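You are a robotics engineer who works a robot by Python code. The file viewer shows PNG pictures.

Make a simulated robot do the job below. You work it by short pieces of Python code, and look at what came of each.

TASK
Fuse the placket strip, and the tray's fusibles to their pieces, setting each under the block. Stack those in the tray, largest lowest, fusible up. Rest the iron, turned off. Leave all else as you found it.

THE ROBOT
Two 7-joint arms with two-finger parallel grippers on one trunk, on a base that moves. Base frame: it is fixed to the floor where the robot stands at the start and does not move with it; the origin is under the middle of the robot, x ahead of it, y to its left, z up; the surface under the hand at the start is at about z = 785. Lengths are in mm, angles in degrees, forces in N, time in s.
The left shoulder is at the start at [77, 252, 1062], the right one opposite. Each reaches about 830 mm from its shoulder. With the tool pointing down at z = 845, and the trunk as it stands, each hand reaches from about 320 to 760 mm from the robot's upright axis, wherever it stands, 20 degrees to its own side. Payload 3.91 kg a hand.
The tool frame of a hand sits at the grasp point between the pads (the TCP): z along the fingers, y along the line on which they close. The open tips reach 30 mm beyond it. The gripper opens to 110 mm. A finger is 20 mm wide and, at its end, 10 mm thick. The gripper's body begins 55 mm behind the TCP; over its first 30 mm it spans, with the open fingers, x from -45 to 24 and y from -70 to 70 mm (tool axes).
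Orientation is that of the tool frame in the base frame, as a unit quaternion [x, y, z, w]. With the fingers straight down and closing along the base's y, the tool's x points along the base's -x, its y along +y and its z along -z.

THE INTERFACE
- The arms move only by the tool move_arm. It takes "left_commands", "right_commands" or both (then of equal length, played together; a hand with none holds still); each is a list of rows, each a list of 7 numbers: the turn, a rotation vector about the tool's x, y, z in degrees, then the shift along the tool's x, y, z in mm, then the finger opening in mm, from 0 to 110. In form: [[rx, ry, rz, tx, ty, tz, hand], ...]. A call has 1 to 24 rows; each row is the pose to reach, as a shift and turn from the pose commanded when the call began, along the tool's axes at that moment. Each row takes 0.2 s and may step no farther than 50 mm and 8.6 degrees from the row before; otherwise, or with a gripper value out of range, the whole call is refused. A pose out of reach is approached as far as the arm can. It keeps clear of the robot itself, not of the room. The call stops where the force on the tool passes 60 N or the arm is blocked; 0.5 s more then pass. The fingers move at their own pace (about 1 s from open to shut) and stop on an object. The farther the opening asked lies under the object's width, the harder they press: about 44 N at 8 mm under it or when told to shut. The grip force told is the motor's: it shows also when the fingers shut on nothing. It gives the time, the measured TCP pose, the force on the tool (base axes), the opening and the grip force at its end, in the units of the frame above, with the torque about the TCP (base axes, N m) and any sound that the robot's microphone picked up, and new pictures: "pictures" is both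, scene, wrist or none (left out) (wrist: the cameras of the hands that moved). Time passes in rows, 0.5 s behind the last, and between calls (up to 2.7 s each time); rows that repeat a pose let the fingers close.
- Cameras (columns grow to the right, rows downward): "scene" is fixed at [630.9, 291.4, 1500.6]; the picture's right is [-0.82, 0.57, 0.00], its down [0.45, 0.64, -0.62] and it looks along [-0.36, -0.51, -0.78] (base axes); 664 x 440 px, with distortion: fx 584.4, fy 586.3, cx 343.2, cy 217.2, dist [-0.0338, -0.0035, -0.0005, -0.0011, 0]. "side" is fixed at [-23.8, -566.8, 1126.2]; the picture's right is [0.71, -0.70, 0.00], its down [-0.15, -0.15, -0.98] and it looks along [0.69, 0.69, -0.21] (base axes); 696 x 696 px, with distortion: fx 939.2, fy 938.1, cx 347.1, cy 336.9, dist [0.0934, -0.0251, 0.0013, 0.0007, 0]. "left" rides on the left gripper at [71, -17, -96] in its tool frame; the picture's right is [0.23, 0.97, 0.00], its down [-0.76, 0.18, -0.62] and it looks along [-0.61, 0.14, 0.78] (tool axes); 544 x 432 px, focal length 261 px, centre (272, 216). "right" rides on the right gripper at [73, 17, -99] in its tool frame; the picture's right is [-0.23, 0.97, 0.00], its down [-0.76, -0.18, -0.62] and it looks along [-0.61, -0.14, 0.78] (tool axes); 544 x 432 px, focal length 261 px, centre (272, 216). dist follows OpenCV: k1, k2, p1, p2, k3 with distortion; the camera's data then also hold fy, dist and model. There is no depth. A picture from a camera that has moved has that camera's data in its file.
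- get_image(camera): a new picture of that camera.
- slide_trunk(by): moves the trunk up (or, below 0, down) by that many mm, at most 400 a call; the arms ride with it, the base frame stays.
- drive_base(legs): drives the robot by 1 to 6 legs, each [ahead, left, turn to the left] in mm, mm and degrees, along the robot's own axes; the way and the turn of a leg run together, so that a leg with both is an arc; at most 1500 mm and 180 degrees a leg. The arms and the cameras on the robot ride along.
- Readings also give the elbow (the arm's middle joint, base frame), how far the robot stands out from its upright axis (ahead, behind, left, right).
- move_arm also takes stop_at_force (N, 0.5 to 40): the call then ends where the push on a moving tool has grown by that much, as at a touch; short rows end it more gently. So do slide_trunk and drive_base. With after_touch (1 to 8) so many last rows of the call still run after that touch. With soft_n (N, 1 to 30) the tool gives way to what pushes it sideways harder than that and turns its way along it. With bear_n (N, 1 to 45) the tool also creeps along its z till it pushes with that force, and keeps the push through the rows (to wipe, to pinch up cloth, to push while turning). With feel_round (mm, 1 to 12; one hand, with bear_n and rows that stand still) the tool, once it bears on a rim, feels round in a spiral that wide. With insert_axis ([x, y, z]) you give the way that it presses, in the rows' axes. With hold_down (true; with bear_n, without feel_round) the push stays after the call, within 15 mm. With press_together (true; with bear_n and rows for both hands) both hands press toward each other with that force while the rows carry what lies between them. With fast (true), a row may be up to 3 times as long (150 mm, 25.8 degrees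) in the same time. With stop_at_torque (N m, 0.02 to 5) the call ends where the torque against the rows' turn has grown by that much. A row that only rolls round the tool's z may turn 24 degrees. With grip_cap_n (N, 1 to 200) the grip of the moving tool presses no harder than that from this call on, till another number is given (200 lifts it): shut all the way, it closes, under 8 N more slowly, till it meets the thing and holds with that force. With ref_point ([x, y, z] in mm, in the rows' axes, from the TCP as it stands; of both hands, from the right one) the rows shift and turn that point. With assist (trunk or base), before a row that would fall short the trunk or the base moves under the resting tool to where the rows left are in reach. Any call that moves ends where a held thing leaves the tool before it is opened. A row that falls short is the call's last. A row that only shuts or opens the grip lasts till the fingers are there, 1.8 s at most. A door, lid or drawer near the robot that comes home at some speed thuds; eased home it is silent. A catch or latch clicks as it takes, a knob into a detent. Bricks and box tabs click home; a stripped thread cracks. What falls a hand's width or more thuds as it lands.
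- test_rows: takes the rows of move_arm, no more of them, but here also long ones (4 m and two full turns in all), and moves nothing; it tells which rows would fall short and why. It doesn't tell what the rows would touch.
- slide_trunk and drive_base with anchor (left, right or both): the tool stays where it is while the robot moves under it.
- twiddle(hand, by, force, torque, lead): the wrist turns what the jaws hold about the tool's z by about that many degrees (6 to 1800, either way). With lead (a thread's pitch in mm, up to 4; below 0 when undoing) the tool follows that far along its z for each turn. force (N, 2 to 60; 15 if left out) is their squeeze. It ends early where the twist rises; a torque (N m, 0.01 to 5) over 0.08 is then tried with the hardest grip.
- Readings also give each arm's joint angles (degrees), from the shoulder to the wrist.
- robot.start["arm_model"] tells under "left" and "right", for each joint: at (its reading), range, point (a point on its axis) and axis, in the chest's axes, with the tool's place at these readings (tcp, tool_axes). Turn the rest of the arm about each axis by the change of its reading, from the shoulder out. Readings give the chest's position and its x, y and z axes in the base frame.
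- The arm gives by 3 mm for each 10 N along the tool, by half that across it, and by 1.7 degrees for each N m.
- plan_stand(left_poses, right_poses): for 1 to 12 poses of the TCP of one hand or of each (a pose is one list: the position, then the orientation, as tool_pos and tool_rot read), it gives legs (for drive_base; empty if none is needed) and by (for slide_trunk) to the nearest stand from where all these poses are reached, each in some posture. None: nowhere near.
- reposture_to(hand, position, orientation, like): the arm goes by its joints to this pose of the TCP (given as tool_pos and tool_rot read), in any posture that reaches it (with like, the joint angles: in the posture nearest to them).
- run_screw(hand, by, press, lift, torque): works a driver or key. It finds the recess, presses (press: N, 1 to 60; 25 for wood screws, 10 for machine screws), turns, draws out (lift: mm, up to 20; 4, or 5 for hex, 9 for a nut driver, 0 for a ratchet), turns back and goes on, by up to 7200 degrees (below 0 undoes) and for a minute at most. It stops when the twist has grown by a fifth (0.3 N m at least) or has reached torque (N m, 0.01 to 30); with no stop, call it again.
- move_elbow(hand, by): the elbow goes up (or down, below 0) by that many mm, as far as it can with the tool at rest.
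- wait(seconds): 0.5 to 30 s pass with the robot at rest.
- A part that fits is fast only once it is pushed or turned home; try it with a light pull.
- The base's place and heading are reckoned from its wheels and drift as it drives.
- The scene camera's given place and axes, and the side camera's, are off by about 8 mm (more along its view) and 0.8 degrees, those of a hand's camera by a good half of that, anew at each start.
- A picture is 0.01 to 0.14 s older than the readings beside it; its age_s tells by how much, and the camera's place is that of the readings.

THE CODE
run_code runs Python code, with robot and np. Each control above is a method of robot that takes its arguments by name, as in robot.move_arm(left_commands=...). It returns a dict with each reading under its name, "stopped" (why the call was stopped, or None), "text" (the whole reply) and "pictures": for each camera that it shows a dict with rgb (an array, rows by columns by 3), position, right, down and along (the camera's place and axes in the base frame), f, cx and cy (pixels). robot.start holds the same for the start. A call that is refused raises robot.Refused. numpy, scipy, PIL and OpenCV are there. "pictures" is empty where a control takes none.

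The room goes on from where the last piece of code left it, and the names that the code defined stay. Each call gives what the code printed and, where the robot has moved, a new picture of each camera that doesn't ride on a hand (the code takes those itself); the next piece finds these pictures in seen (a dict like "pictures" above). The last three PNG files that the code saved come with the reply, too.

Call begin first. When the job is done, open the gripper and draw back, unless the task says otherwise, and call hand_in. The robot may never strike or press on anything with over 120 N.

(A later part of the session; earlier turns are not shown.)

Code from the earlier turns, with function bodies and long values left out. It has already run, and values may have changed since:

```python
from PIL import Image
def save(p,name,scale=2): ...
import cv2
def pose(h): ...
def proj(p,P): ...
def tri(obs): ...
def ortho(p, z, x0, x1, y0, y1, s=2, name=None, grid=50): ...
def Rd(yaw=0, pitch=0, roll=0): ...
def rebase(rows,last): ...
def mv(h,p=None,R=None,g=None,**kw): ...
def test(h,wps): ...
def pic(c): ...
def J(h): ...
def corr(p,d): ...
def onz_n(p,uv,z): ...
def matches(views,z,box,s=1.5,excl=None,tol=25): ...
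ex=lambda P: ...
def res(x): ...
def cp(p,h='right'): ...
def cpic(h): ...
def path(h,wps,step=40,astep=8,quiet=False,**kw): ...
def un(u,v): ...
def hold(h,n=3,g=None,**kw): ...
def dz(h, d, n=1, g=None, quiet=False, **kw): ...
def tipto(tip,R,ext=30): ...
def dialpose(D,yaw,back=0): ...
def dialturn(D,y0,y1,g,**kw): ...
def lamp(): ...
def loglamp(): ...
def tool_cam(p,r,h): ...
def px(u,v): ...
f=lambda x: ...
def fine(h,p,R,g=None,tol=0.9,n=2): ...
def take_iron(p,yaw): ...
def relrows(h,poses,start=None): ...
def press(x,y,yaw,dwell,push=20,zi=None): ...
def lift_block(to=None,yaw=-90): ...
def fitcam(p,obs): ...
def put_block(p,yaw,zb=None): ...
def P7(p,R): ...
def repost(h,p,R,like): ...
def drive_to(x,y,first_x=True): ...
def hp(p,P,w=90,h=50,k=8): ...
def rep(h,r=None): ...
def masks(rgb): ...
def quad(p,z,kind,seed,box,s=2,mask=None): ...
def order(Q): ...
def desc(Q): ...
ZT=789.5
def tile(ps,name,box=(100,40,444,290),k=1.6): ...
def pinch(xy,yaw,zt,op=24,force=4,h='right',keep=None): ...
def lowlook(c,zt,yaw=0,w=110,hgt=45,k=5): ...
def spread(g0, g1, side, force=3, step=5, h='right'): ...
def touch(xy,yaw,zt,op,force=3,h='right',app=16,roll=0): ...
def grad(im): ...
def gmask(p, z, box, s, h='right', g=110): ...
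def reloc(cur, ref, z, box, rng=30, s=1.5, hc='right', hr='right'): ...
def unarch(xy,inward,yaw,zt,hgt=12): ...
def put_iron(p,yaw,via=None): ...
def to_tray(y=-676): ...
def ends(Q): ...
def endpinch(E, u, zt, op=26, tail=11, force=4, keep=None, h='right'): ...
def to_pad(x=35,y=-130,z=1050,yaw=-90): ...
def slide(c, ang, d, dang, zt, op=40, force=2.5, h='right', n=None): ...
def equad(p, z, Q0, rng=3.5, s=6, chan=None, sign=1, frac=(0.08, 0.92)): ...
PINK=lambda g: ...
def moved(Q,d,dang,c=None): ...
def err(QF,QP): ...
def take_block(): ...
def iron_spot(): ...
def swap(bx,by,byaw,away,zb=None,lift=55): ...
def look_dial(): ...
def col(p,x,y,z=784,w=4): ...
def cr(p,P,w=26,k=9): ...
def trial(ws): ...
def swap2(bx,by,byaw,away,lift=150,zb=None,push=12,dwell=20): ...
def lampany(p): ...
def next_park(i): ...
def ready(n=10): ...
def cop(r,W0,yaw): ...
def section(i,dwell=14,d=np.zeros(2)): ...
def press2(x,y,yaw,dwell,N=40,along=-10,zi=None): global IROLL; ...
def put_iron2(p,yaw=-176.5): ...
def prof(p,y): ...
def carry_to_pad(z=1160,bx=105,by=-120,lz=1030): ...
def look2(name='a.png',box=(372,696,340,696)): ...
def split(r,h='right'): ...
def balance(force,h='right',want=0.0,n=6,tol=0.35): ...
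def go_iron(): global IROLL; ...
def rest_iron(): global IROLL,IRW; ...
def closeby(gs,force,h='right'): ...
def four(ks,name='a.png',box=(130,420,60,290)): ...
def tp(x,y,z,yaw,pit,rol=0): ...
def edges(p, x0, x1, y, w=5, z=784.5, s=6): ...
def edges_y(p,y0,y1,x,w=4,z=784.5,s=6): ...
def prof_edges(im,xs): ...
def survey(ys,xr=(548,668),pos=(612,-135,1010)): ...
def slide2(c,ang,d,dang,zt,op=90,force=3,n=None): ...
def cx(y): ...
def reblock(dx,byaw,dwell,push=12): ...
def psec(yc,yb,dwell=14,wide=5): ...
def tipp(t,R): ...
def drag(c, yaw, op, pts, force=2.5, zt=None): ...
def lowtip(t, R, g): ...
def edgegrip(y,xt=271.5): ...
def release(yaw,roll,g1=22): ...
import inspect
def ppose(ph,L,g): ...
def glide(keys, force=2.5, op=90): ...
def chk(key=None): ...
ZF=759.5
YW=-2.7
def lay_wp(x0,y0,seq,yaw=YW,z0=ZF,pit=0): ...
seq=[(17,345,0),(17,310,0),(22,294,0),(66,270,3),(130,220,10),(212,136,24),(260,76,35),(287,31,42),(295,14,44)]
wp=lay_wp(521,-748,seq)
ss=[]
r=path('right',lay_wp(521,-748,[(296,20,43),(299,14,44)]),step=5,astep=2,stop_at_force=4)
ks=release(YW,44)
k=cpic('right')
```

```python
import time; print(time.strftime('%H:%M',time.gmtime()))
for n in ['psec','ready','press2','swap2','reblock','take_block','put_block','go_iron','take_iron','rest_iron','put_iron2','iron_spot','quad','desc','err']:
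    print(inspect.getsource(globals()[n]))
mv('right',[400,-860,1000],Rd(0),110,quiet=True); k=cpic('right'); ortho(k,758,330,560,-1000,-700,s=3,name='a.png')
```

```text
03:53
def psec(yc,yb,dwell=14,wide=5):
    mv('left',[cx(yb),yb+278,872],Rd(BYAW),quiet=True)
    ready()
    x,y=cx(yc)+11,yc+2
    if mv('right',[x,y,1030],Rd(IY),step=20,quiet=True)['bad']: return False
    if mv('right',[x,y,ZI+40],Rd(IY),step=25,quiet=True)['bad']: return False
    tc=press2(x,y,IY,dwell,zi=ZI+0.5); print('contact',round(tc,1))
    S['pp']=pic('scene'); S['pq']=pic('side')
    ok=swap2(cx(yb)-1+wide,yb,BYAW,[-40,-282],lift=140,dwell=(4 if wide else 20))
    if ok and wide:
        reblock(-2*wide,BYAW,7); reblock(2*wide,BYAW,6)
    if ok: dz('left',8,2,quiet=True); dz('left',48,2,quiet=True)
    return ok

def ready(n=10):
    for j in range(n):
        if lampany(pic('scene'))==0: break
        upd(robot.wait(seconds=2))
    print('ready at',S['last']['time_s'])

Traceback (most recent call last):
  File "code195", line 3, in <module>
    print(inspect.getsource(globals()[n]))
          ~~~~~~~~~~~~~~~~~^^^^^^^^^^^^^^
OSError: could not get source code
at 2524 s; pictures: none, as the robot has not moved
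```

```python
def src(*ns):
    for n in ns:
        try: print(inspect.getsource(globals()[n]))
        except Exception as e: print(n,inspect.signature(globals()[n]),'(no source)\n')
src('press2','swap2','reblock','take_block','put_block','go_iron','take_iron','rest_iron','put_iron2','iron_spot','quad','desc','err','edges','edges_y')
mv('right',[400,-860,1000],Rd(0),110,quiet=True); k=cpic('right'); ortho(k,758,330,560,-1000,-700,s=3,name='a.png')
```

```text
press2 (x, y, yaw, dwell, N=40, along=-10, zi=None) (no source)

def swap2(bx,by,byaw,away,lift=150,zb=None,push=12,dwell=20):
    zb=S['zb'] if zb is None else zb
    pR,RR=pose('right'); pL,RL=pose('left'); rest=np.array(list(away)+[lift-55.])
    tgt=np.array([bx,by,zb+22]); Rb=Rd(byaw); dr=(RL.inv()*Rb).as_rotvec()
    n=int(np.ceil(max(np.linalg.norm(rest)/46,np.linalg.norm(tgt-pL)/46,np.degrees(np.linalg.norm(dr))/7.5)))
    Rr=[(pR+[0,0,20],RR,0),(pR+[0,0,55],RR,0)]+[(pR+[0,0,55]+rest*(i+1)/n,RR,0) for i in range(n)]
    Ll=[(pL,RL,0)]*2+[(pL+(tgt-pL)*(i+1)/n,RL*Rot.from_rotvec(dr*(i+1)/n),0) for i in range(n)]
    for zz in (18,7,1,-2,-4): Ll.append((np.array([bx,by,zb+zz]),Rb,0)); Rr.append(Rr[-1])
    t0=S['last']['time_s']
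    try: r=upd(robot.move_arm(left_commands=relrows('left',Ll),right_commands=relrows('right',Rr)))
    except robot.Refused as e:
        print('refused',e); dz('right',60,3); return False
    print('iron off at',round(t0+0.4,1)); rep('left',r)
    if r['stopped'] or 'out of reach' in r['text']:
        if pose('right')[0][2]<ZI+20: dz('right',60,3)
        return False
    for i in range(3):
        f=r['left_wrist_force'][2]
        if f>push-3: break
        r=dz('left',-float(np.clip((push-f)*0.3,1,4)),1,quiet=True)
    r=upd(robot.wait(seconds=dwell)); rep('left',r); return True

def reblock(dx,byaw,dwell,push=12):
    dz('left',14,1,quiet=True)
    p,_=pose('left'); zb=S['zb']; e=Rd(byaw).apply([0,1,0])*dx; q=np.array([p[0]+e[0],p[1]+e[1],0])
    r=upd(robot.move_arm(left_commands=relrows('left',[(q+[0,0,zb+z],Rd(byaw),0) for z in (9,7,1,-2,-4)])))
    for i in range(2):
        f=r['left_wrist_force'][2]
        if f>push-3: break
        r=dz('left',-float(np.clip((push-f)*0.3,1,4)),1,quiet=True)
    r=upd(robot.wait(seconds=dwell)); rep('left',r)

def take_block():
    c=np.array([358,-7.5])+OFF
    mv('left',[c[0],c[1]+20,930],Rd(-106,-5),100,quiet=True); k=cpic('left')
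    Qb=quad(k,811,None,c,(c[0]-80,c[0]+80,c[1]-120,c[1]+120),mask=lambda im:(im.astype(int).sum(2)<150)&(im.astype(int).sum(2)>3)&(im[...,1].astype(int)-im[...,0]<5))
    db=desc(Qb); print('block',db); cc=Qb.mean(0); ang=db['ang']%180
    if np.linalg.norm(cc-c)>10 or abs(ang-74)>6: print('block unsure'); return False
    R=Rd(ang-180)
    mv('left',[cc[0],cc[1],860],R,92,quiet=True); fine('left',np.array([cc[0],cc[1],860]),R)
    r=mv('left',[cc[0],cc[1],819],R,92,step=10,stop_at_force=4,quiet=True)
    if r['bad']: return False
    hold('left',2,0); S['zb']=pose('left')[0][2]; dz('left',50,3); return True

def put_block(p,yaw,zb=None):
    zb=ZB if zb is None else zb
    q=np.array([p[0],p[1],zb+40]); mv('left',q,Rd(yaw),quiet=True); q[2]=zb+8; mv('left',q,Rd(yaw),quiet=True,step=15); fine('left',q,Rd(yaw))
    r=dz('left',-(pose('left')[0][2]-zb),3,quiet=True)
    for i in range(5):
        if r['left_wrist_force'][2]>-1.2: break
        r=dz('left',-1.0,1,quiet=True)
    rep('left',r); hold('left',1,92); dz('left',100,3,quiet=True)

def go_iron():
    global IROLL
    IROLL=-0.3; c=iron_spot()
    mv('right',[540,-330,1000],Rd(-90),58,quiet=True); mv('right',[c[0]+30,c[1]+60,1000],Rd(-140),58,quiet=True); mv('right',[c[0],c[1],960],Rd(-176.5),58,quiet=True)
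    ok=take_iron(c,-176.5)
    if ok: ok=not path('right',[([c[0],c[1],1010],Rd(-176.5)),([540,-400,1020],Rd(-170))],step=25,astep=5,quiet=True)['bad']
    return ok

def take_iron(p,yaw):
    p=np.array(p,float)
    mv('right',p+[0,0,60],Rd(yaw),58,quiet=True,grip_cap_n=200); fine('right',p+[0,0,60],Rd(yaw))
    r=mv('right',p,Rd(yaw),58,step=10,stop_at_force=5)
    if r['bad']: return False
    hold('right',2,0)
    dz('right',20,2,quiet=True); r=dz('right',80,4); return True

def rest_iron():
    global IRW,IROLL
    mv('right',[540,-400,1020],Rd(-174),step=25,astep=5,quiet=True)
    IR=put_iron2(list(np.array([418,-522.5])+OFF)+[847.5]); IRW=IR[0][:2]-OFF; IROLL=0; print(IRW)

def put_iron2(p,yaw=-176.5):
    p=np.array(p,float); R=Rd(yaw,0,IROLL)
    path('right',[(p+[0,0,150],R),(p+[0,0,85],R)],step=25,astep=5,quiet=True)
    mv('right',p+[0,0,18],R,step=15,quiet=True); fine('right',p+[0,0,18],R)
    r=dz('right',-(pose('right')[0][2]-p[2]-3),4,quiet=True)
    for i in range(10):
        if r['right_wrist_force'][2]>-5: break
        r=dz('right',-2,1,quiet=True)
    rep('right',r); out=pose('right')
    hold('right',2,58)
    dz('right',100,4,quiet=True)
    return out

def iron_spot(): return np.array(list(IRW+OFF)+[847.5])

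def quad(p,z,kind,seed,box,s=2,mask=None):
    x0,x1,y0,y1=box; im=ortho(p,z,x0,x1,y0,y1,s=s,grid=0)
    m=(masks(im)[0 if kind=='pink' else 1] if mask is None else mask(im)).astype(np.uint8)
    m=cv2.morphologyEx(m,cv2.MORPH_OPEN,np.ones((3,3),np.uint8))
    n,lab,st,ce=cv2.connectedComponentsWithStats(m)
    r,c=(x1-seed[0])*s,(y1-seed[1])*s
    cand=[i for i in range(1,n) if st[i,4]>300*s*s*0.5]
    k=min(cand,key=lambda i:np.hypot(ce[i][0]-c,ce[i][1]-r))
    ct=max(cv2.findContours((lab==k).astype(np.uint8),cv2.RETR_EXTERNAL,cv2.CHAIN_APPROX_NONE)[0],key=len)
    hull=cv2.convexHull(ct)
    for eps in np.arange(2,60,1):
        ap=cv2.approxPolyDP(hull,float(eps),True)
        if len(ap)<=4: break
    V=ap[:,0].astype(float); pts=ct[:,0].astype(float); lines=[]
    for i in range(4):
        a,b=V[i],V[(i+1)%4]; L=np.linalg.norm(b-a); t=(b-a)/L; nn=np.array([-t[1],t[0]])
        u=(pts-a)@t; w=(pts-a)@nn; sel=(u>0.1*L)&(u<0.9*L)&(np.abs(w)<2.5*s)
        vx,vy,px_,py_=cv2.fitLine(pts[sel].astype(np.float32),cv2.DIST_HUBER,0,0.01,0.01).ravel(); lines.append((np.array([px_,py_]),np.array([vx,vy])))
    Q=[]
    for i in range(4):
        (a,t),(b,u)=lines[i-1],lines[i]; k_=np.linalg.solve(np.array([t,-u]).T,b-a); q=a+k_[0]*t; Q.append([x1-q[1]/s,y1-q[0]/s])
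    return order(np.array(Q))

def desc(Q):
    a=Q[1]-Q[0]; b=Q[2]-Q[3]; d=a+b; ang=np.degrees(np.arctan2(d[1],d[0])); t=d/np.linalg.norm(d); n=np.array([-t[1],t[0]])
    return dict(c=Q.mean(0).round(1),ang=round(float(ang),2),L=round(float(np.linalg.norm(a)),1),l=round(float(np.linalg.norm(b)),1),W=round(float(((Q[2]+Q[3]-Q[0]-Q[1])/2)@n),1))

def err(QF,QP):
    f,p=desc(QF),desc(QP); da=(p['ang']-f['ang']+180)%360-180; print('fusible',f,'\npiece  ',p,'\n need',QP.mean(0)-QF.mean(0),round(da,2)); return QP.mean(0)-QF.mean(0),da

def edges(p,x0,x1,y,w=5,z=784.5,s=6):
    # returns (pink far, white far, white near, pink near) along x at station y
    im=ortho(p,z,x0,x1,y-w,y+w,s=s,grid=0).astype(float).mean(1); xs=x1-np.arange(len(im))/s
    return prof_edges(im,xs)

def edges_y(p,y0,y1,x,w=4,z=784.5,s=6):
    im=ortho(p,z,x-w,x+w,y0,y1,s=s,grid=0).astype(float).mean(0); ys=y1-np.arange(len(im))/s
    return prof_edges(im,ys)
at 2525 s; pictures: scene, side, a.png
```

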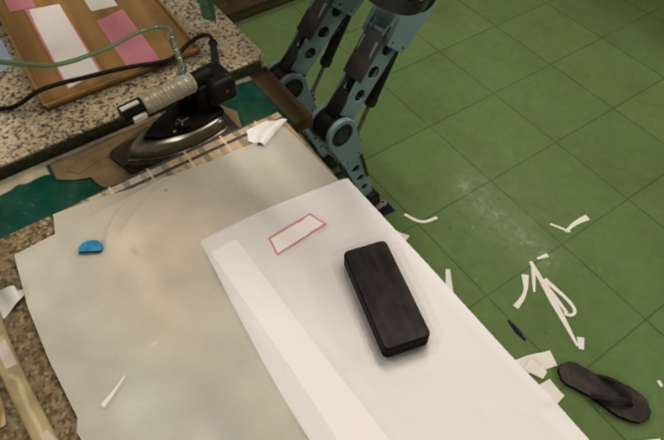

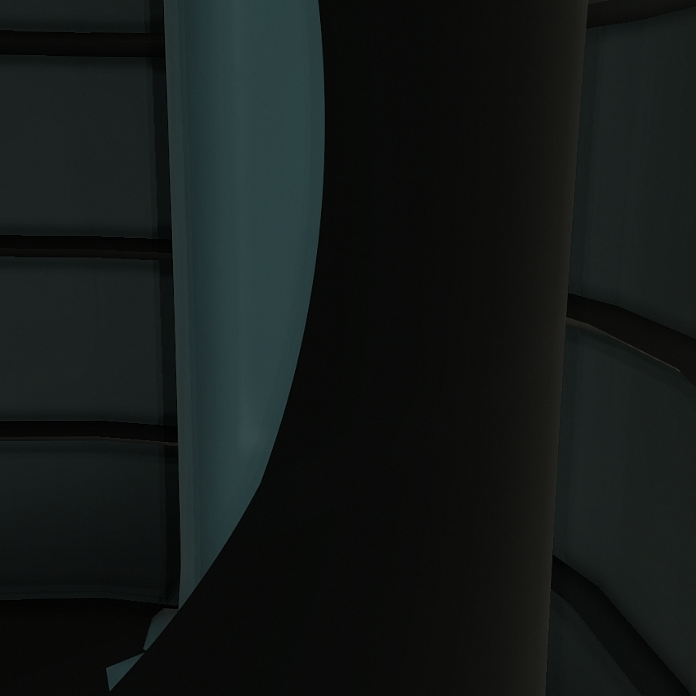

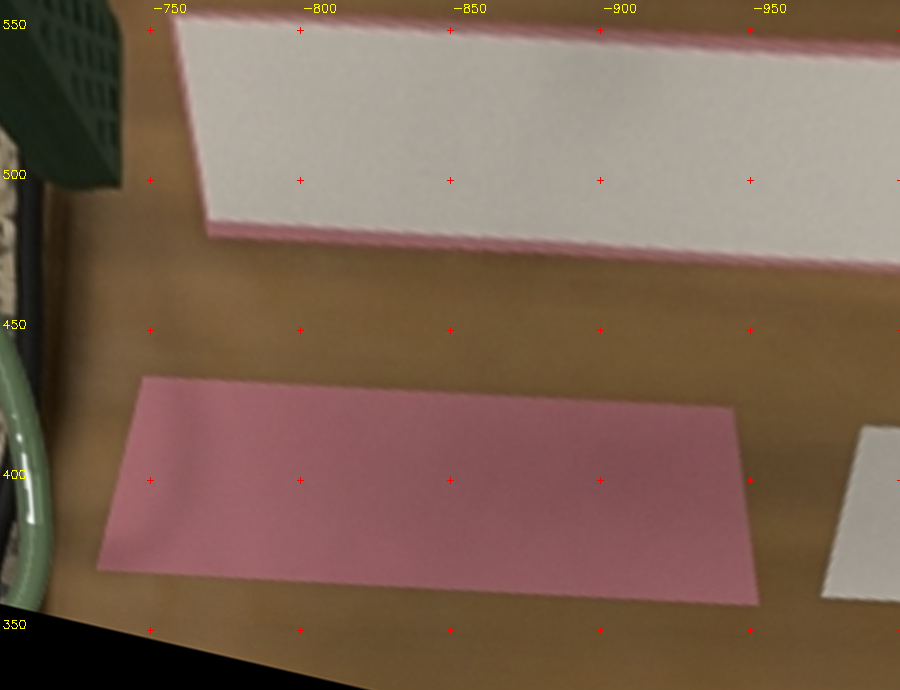

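```python
def pinch(c,yaw):
    mv('right',[c[0],c[1],ZT+70],Rd(yaw),40,quiet=True,grip_cap_n=200); hold('right',2,40)
    touch(c,yaw,ZT+1.2,40,4,app=10)
    assert pose('right')[0][2]<ZT+4
    balance(6); ks=[cpic('right')]
    closeby([36,32,28,28],5); ks.append(cpic('right'))
    closeby([24,20,16,16],5); ks.append(cpic('right'))
    return ks
QP=quad(k,758,'pink',(396,-843),(340,450,-965,-720)); print(QP,desc(QP))
ks=pinch(np.array([393,-912.5]),-3); four(ks+[ks[-1]],'a.png')
```

```text
[[ 370.8 -732.9]
 [ 359.1 -951.8]
 [ 423.  -943. ]
 [ 433.7 -748.2]] {'c': array([ 396.6, -844. ], dtype=float32), 'ang': -93.1, 'L': 219.2, 'l': 195.2, 'W': 63.5}
t=2527.1 right pos=[ 392.1 -912.8  859.4] ypr=[-3.1  0.  -0.1] F=[-0.2 -0.1 -0.2] T=[0.03, 0.03, -0.01] w=40.3 gf=0.1
t=2531.5 right pos=[ 393.7 -912.1  790.9] ypr=[-3.  -0.2 -0. ] F=[-1.   0.5  4.3] T=[0.03, 0.0, 0.01] w=40.3 gf=0.1
split [0.2] t=2532.6 right pos=[ 393.9 -912.   790.9] ypr=[-3.  -0.2 -0. ] F=[-0.8 -1.   8. ] T=[0.01, 0.02, 0.0] w=40.3 gf=0.1
t=2534.2 right pos=[ 393.8 -911.8  790.9] ypr=[-3.   0.1  0. ] F=[ 1.  -0.7  3.8] T=[-0.01, 0.03, -0.03] w=27.5 gf=0.5
t=2535.9 right pos=[ 393.5 -912.   790.9] ypr=[-2.8  0.3  0.1] F=[0.4 0.5 3.6] T=[0.0, -0.02, -0.02] w=15.7 gf=0.1
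at 2536 s; pictures: scene, side, a.png
```

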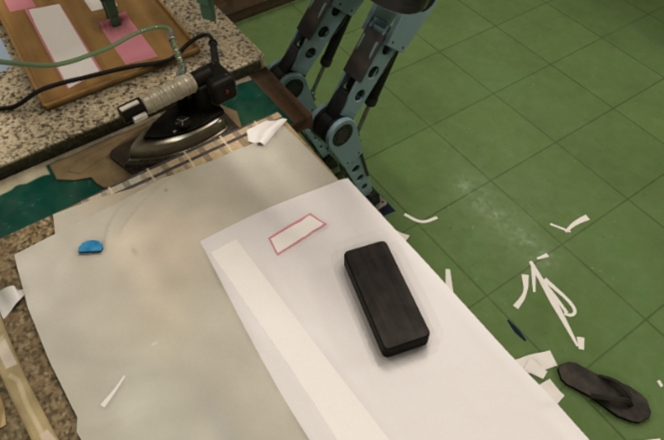

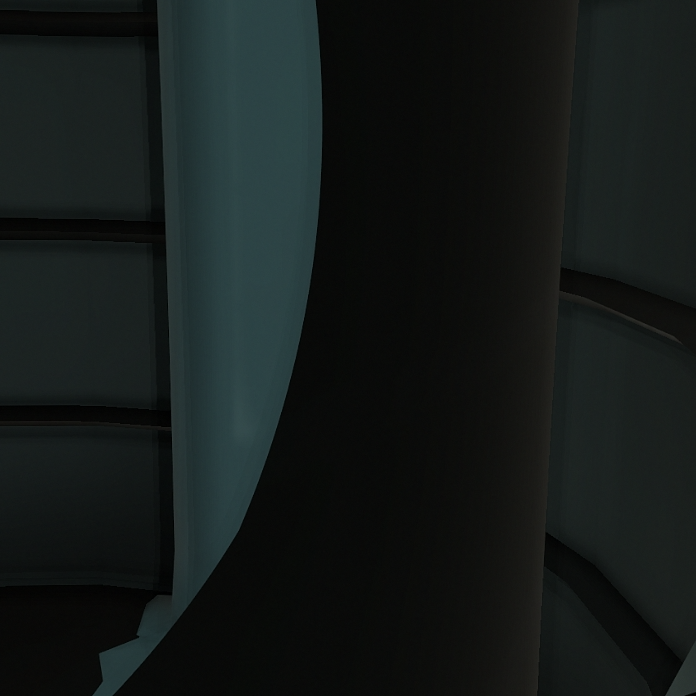

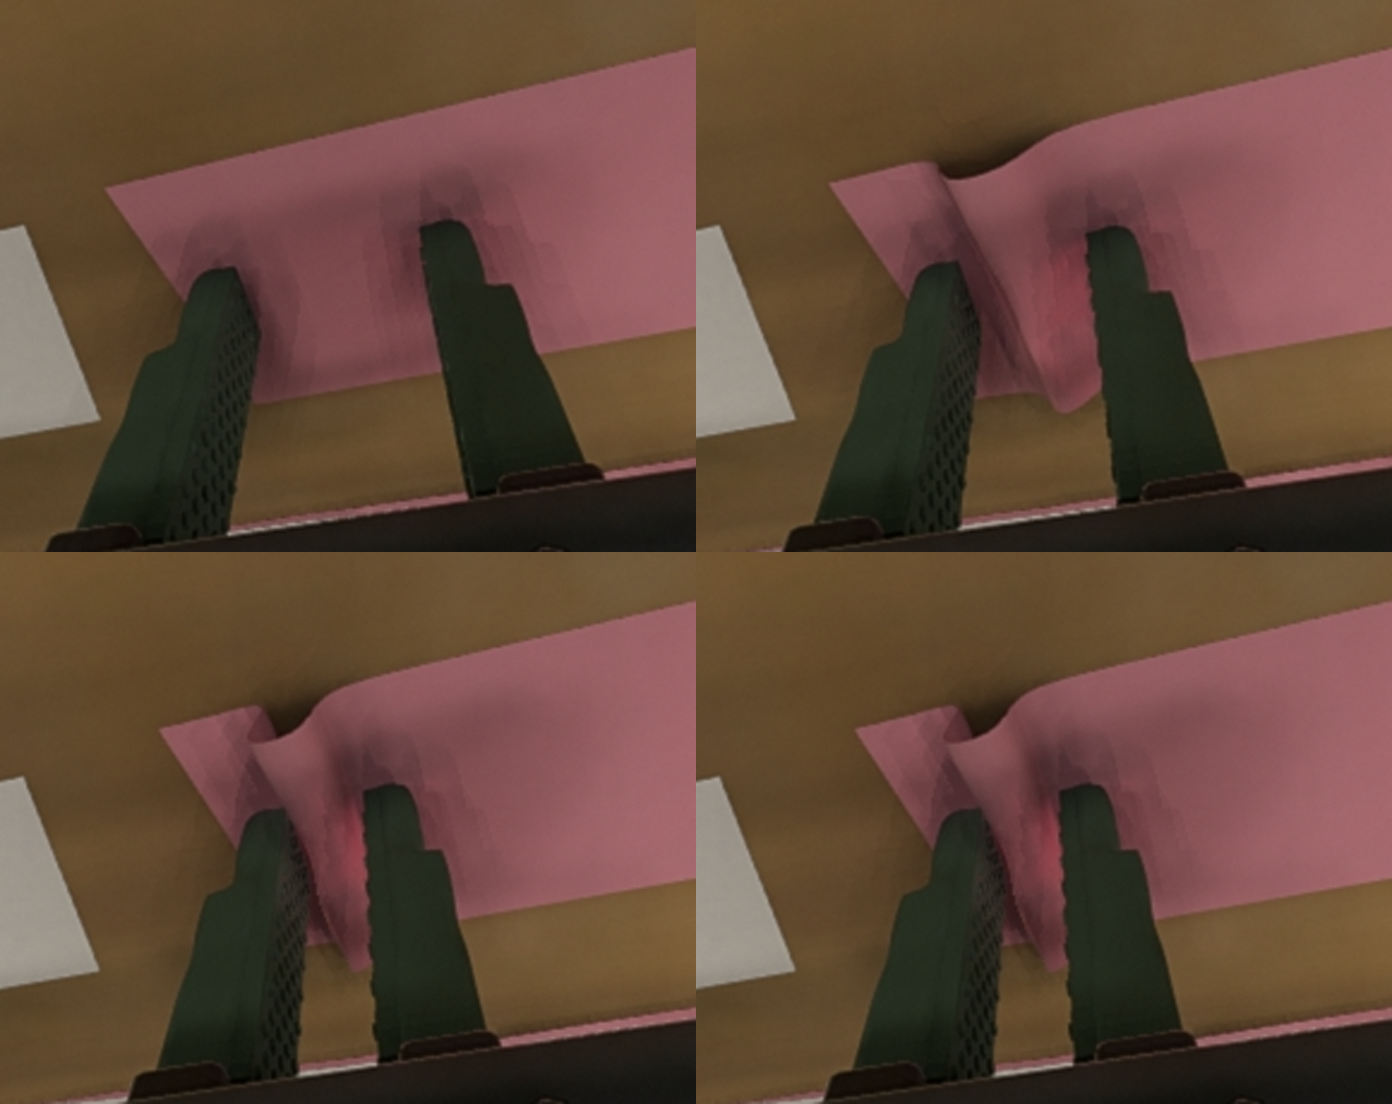

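```python
closeby([12,8,8],5); ks=[cpic('right')]
dz('right',4,2,quiet=True); hold('right',2,0); ks.append(cpic('right'))
p,R=pose('right')
path('right',[(p+[0,6,25],R,0),(p+[1,30,90],R,0)],step=12); ks.append(cpic('right'))
path('right',[(p+[2,60,170],R,0),(p+[2,60,280],R,0)],step=14); ks.append(cpic('right')); four(ks,'a.png')
save(pic('scene'),'s.png',1.5)
```

```text
t=2537.1 right pos=[ 393.8 -912.   790.9] ypr=[-2.6 -0.1 -0. ] F=[ 0.8 -0.2  4.2] T=[0.03, 0.0, 0.02] w=9.4 gf=8.3
t=2538.7 right pos=[ 393.7 -912.6  794. ] ypr=[-2.6 -0.2 -0. ] F=[0.7 1.1 0.1] T=[0.02, -0.03, -0.01] w=6.1 gf=33.4
t=2541.1 right pos=[ 393.2 -882.2  882.9] ypr=[-2.6 -0.2 -0. ] F=[ 0.4  0.2 -1. ] T=[0.01, -0.02, 0.01] w=6.1 gf=33.5
t=2544.5 right pos=[ 395.9 -853.  1074.5] ypr=[-2.6 -0.2 -0. ] F=[-0.2 -0.1  0.6] T=[0.02, -0.02, 0.04] w=6.1 gf=33.2
at 2545 s; pictures: scene, side, a.png, s.png
```

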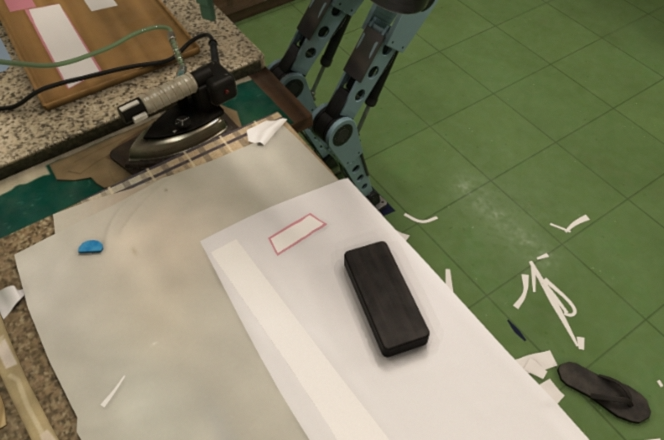

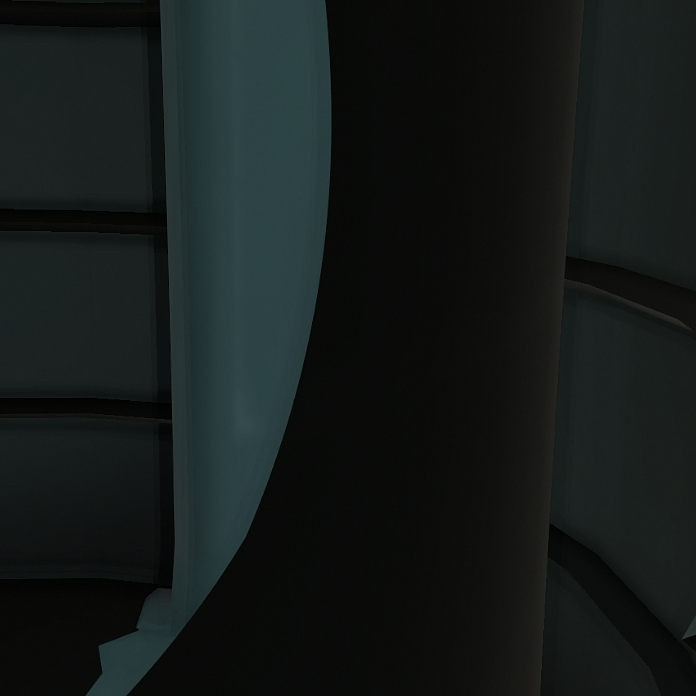

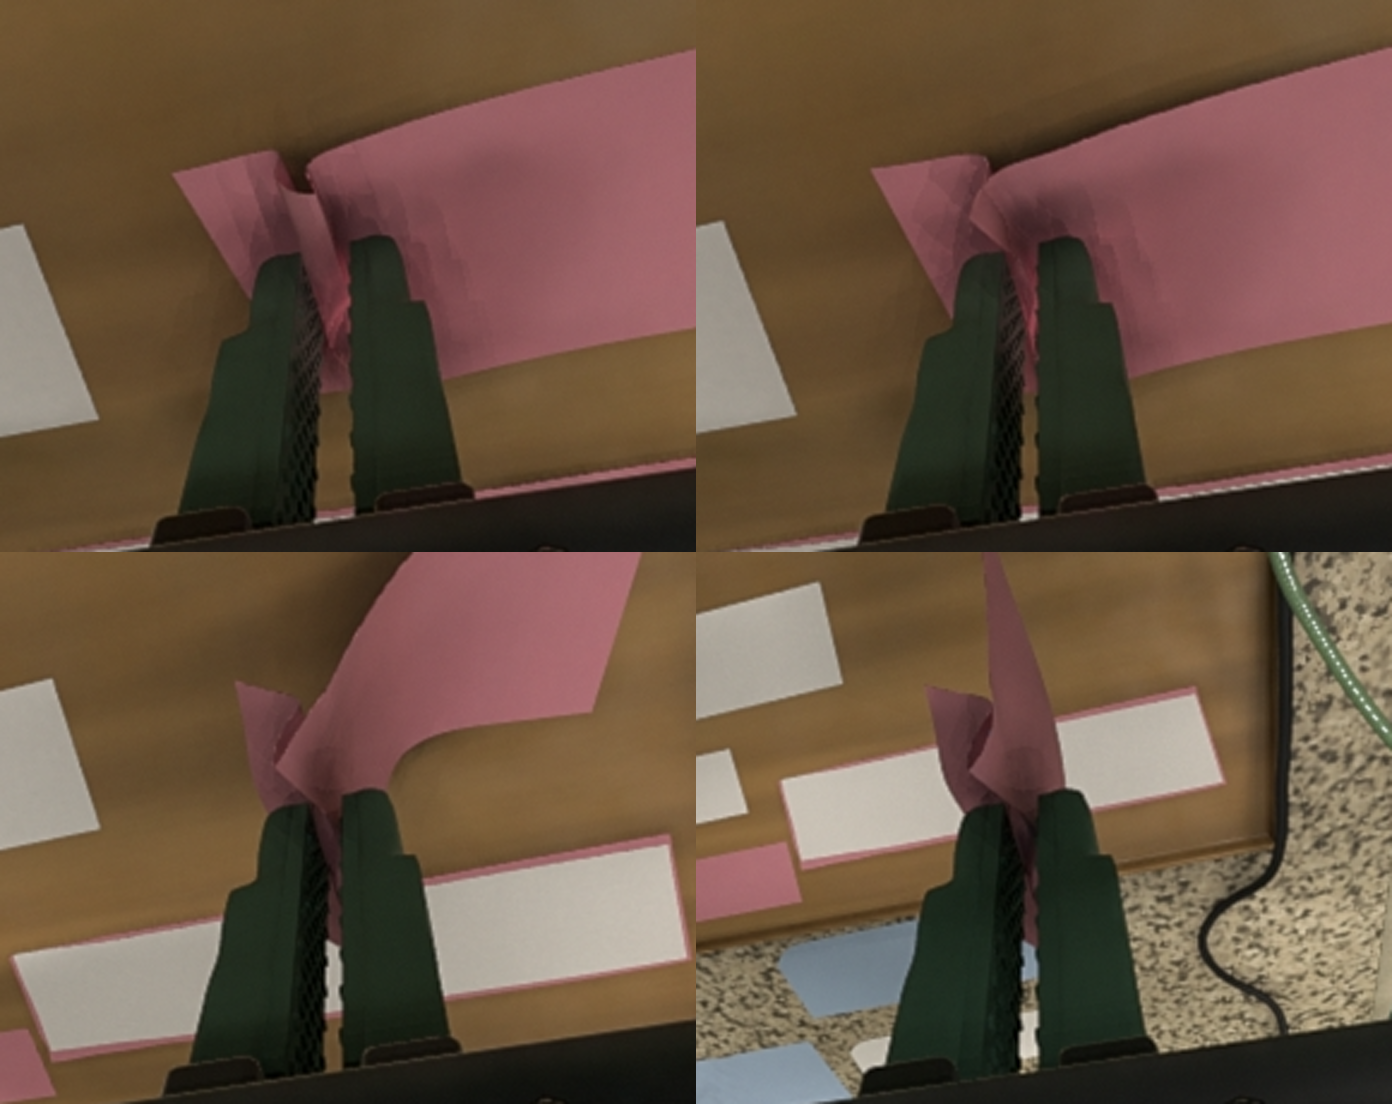

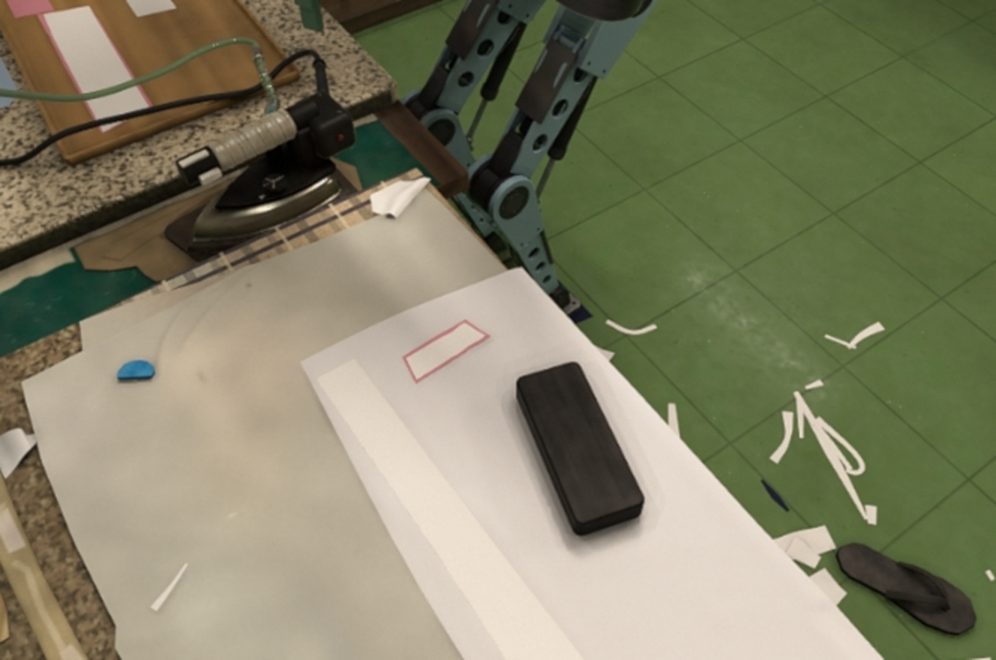

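```python
ok=carry_to_pad(z=1110,bx=105,by=-80)
r=mv('right',[610,-110,1030],Rd(0),step=15); robot.wait(seconds=1.5)
k=cpic('right'); ps=cp(pic('scene'),'scene'); pq=cp(pic('side'),'side'); save(k,'r.png',2); save(ps,'s.png',2); save(pq,'q.png',1.5)
```

```text
t=2549.8 right pos=[  248.2 -1041.2  1109.1] ypr=[-2.6 -0.1 -0. ] F=[-0.3  0.  -1.1] T=[0.05, 0.01, 0.02] w=6.1 gf=32.9
right [136.5, 65.7, -72.1, 130.0, -60.5, 110.3, -106.8] elbow [130.9, -1298.7, 1178.3] chest [-38.0, -754.9, 1128.5] base [-87.0, -751.4, -0.5]
base [-91.5, -94.0, -0.3] None
base [106.4, -75.9, -0.8] None
t=2564.8 right pos=[ 608.6 -109.5 1029.2] ypr=[ 0.1 -0.  -0.1] F=[ 0.6 -0.8  0.6] T=[0.0, 0.03, 0.02] w=6.1 gf=32.8
at 2566 s; pictures: scene, side, r.png, s.png, q.png
```

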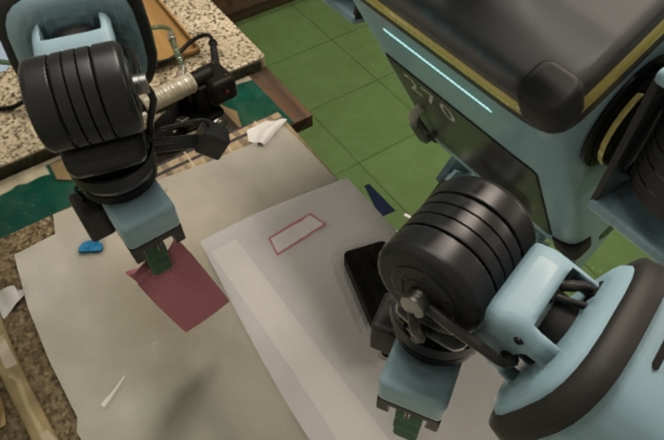

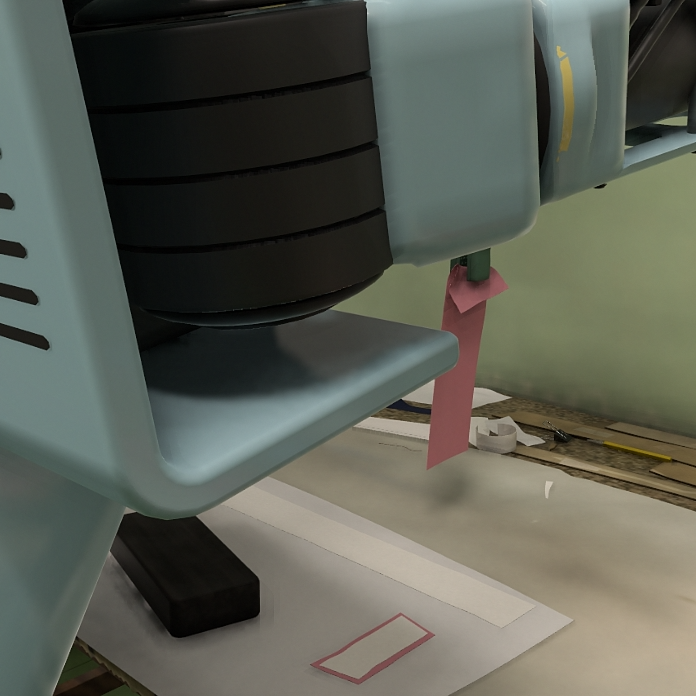

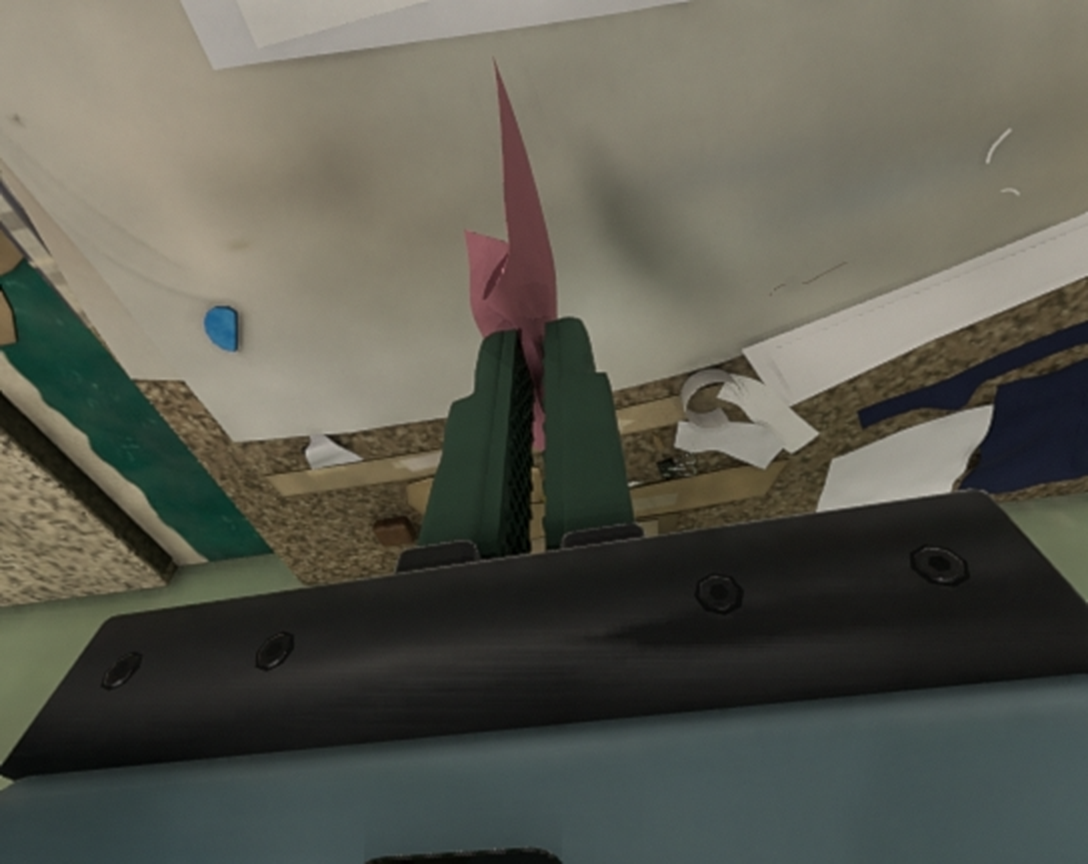

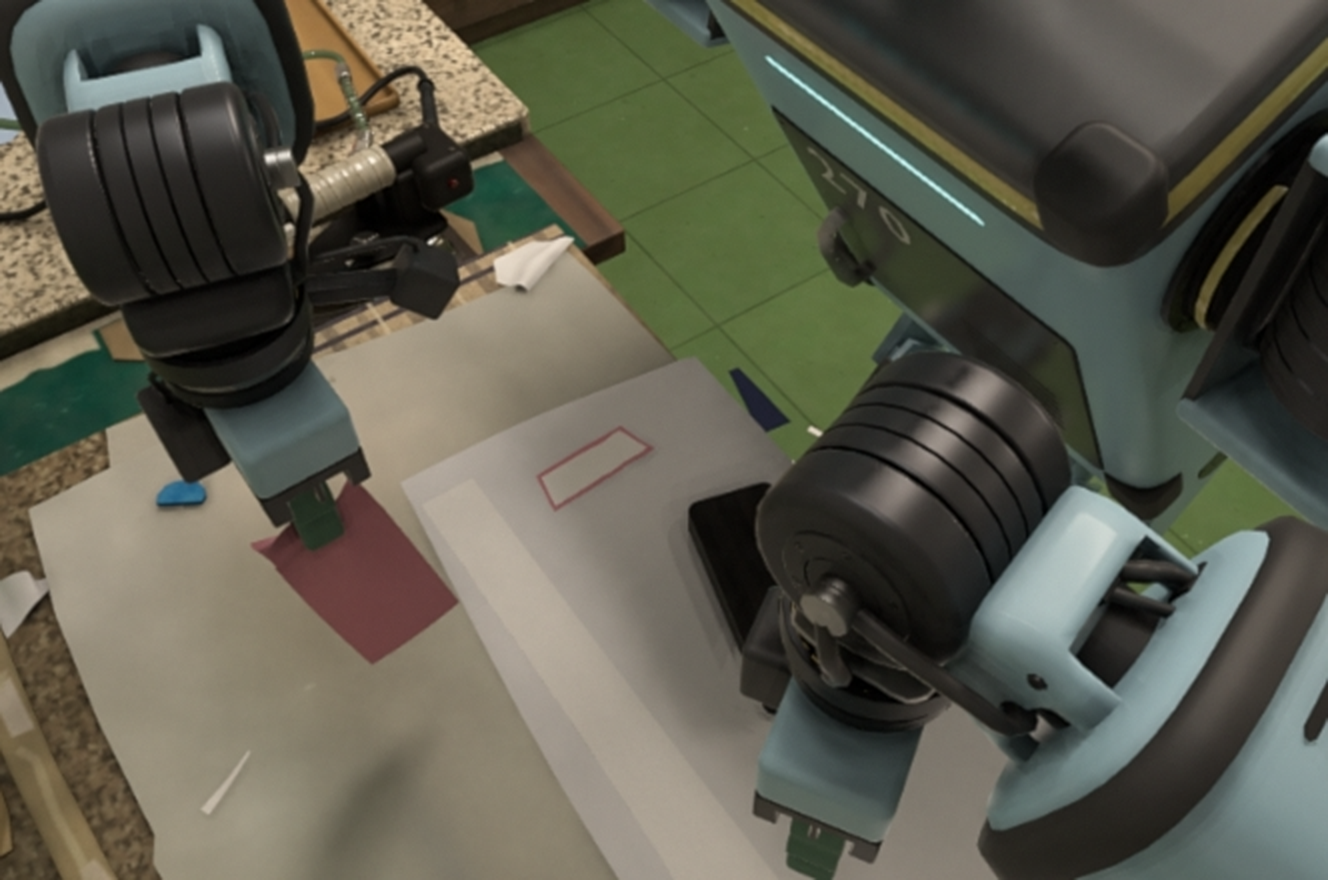

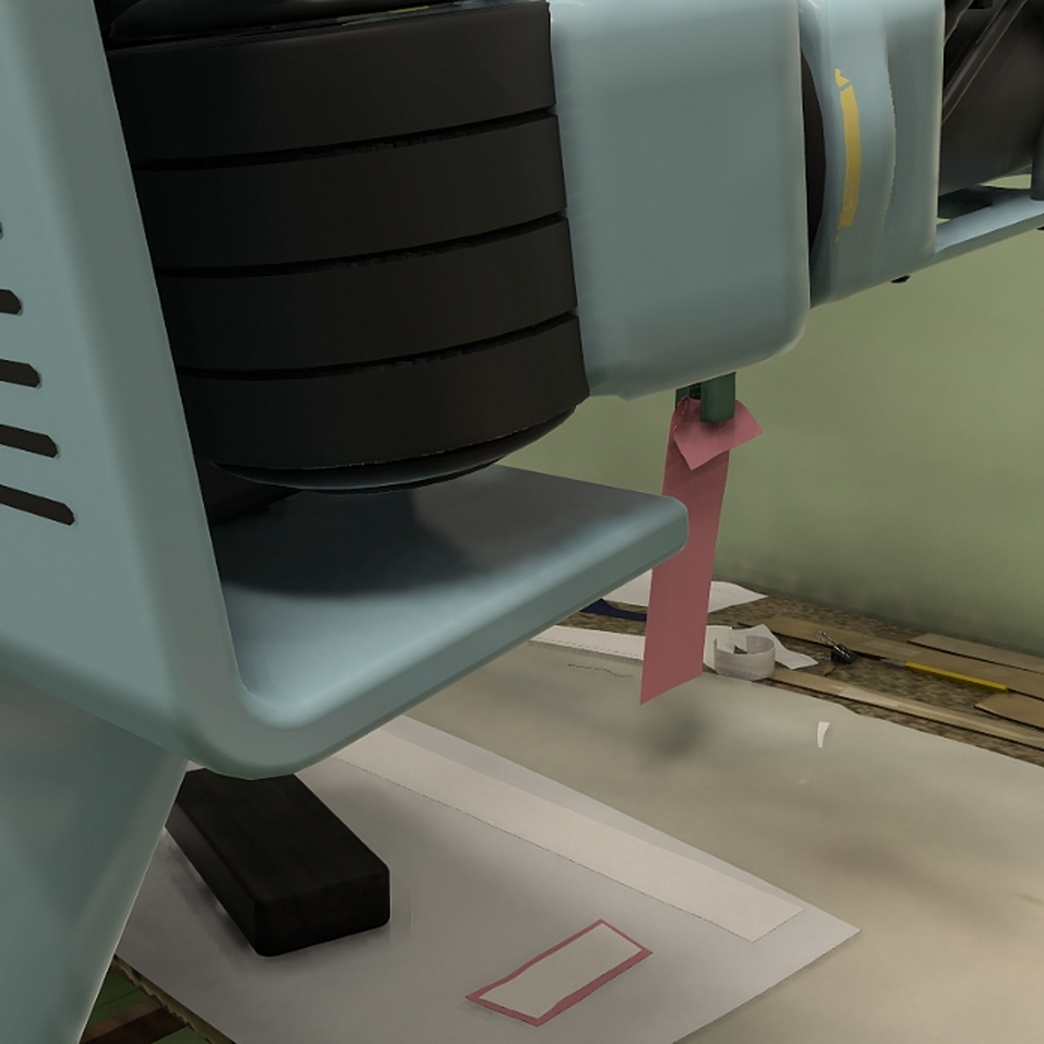

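```python
print(tri([(ps,457/2,601/2),(pq,640/1.5,705/1.5)]))
print(tri([(ps,457/2,601/2),(pq,640/1.5,705/1.5),(k,494/2,58/2)]))
print(tri([(ps,373/2,663/2),(pq,701/1.5,676/1.5)]))
print(pose('right')[0])
```

```text
(array([ 538.2, -100.3,  846.4]), array([0.7, 0.7]))
(array([ 541.9, -105.7,  845.9]), array([ 5.2,  7.2, 12.2]))
(array([601.8, -93.1, 844.1]), array([0.1, 0.1]))
[ 608.6 -109.5 1029.2]
at 2566 s; pictures: none, as the robot has not moved
```

```python
X=610
wp=[tp(X,-75,1005,0,10)+(0,),tp(X,-78,975,-1,10)+(0,),tp(X,-104,950,-2,9)+(0,),tp(X,-140,915,-4,7)+(0,),tp(X,-185,868,-6,4)+(0,),tp(X,-215,836,-7,1)+(0,)]
ks=[];ss=[]
for part in [wp[:1],wp[1:3],wp[3:5],wp[5:]]:
    r=path('right',part,step=9,astep=3,quiet=True); ks.append(cpic('right')); ss.append(pic('scene'))
    if r['bad']: break
Image.fromarray(np.vstack([np.hstack([k['rgb'] for k in ks[:2]]),np.hstack([k['rgb'] for k in ks[2:]])])).save('r.png')
ortho(cp(ss[-1],'scene'),784.5,500,720,-320,0,s=3,name='a.png')
```

```text
at 2575 s; pictures: scene, side, r.png, a.png
```

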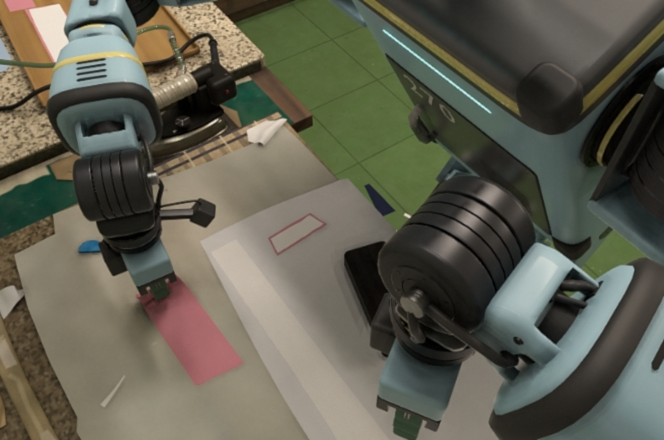

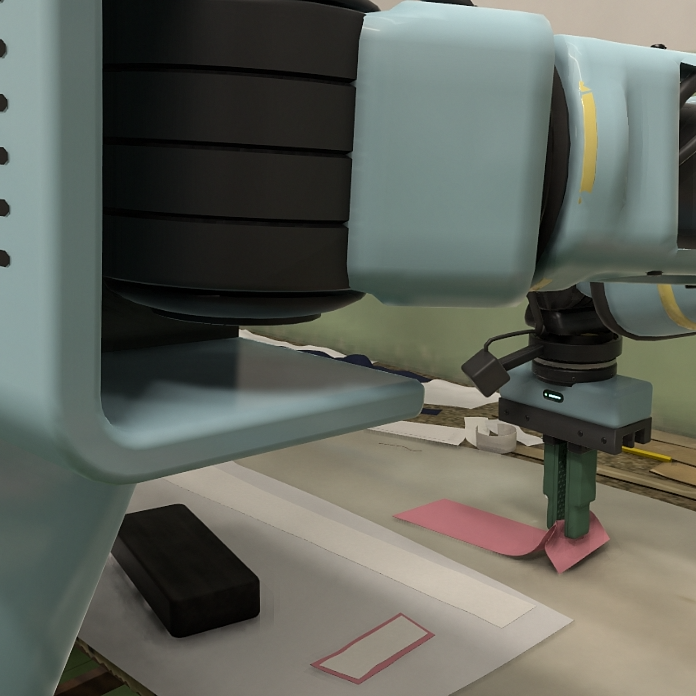

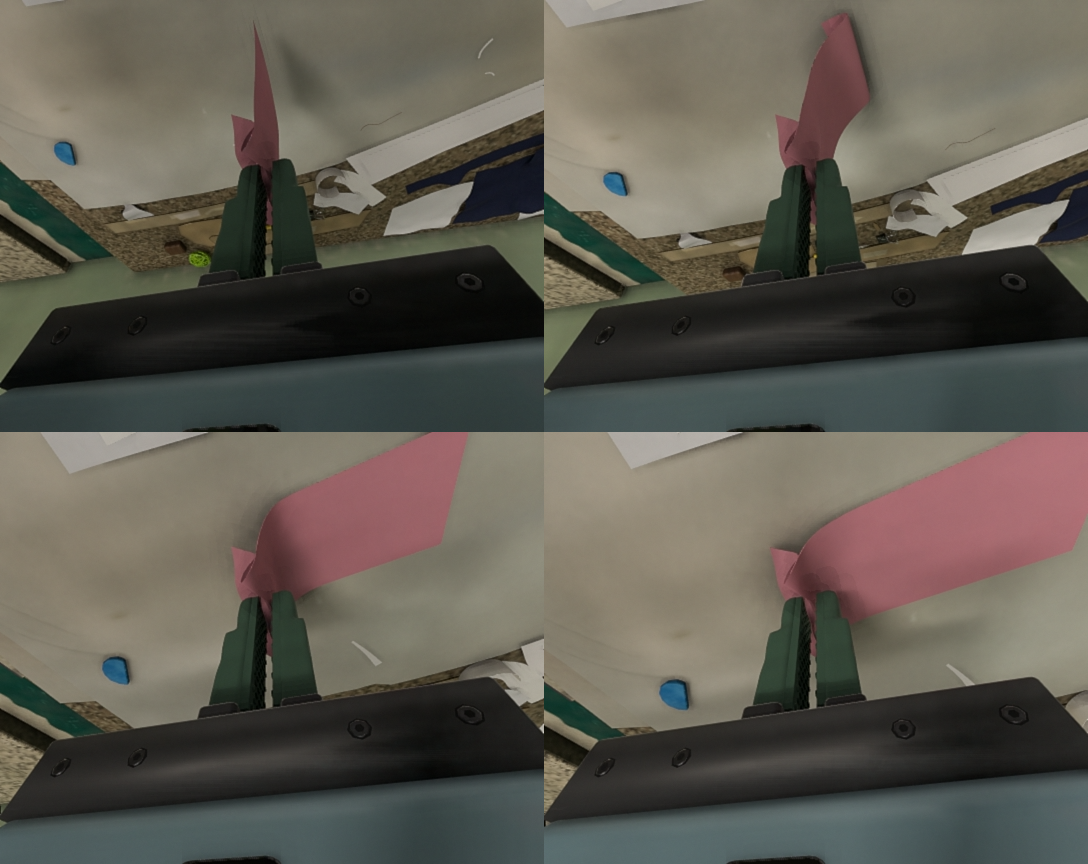

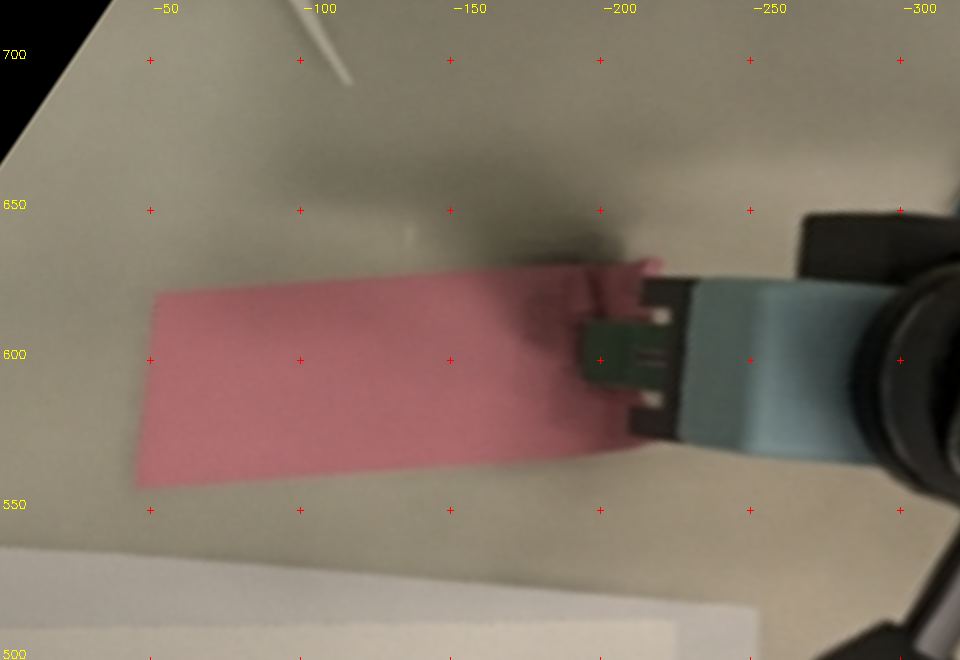

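```python
def sidecrop(p,box=(470,660,470,620),f=4): return cv2.resize(p['rgb'][box[2]:box[3],box[0]:box[1]],None,fx=f,fy=f,interpolation=cv2.INTER_CUBIC)
qs=[pic('side')]
path('right',[tp(X,-212,826,-7,0)+(0,)],step=3,quiet=True); qs.append(pic('side')); ks=[cpic('right')]
path('right',[tp(X,-212,820,-7,0)+(0,)],step=2,quiet=True); qs.append(pic('side')); ks.append(cpic('right'))
four(ks,'a.png'); Image.fromarray(np.hstack([sidecrop(q,f=2.8) for q in qs])).save('q.png'); rep('right')
```

```text
t=2577.4 right pos=[ 610.5 -211.6  820.7] ypr=[-7.   0.2  0. ] F=[-1.  0.  0.] T=[-0.02, 0.0, 0.0] w=6.1 gf=32.8
at 2577 s; pictures: scene, side, a.png, q.png
```

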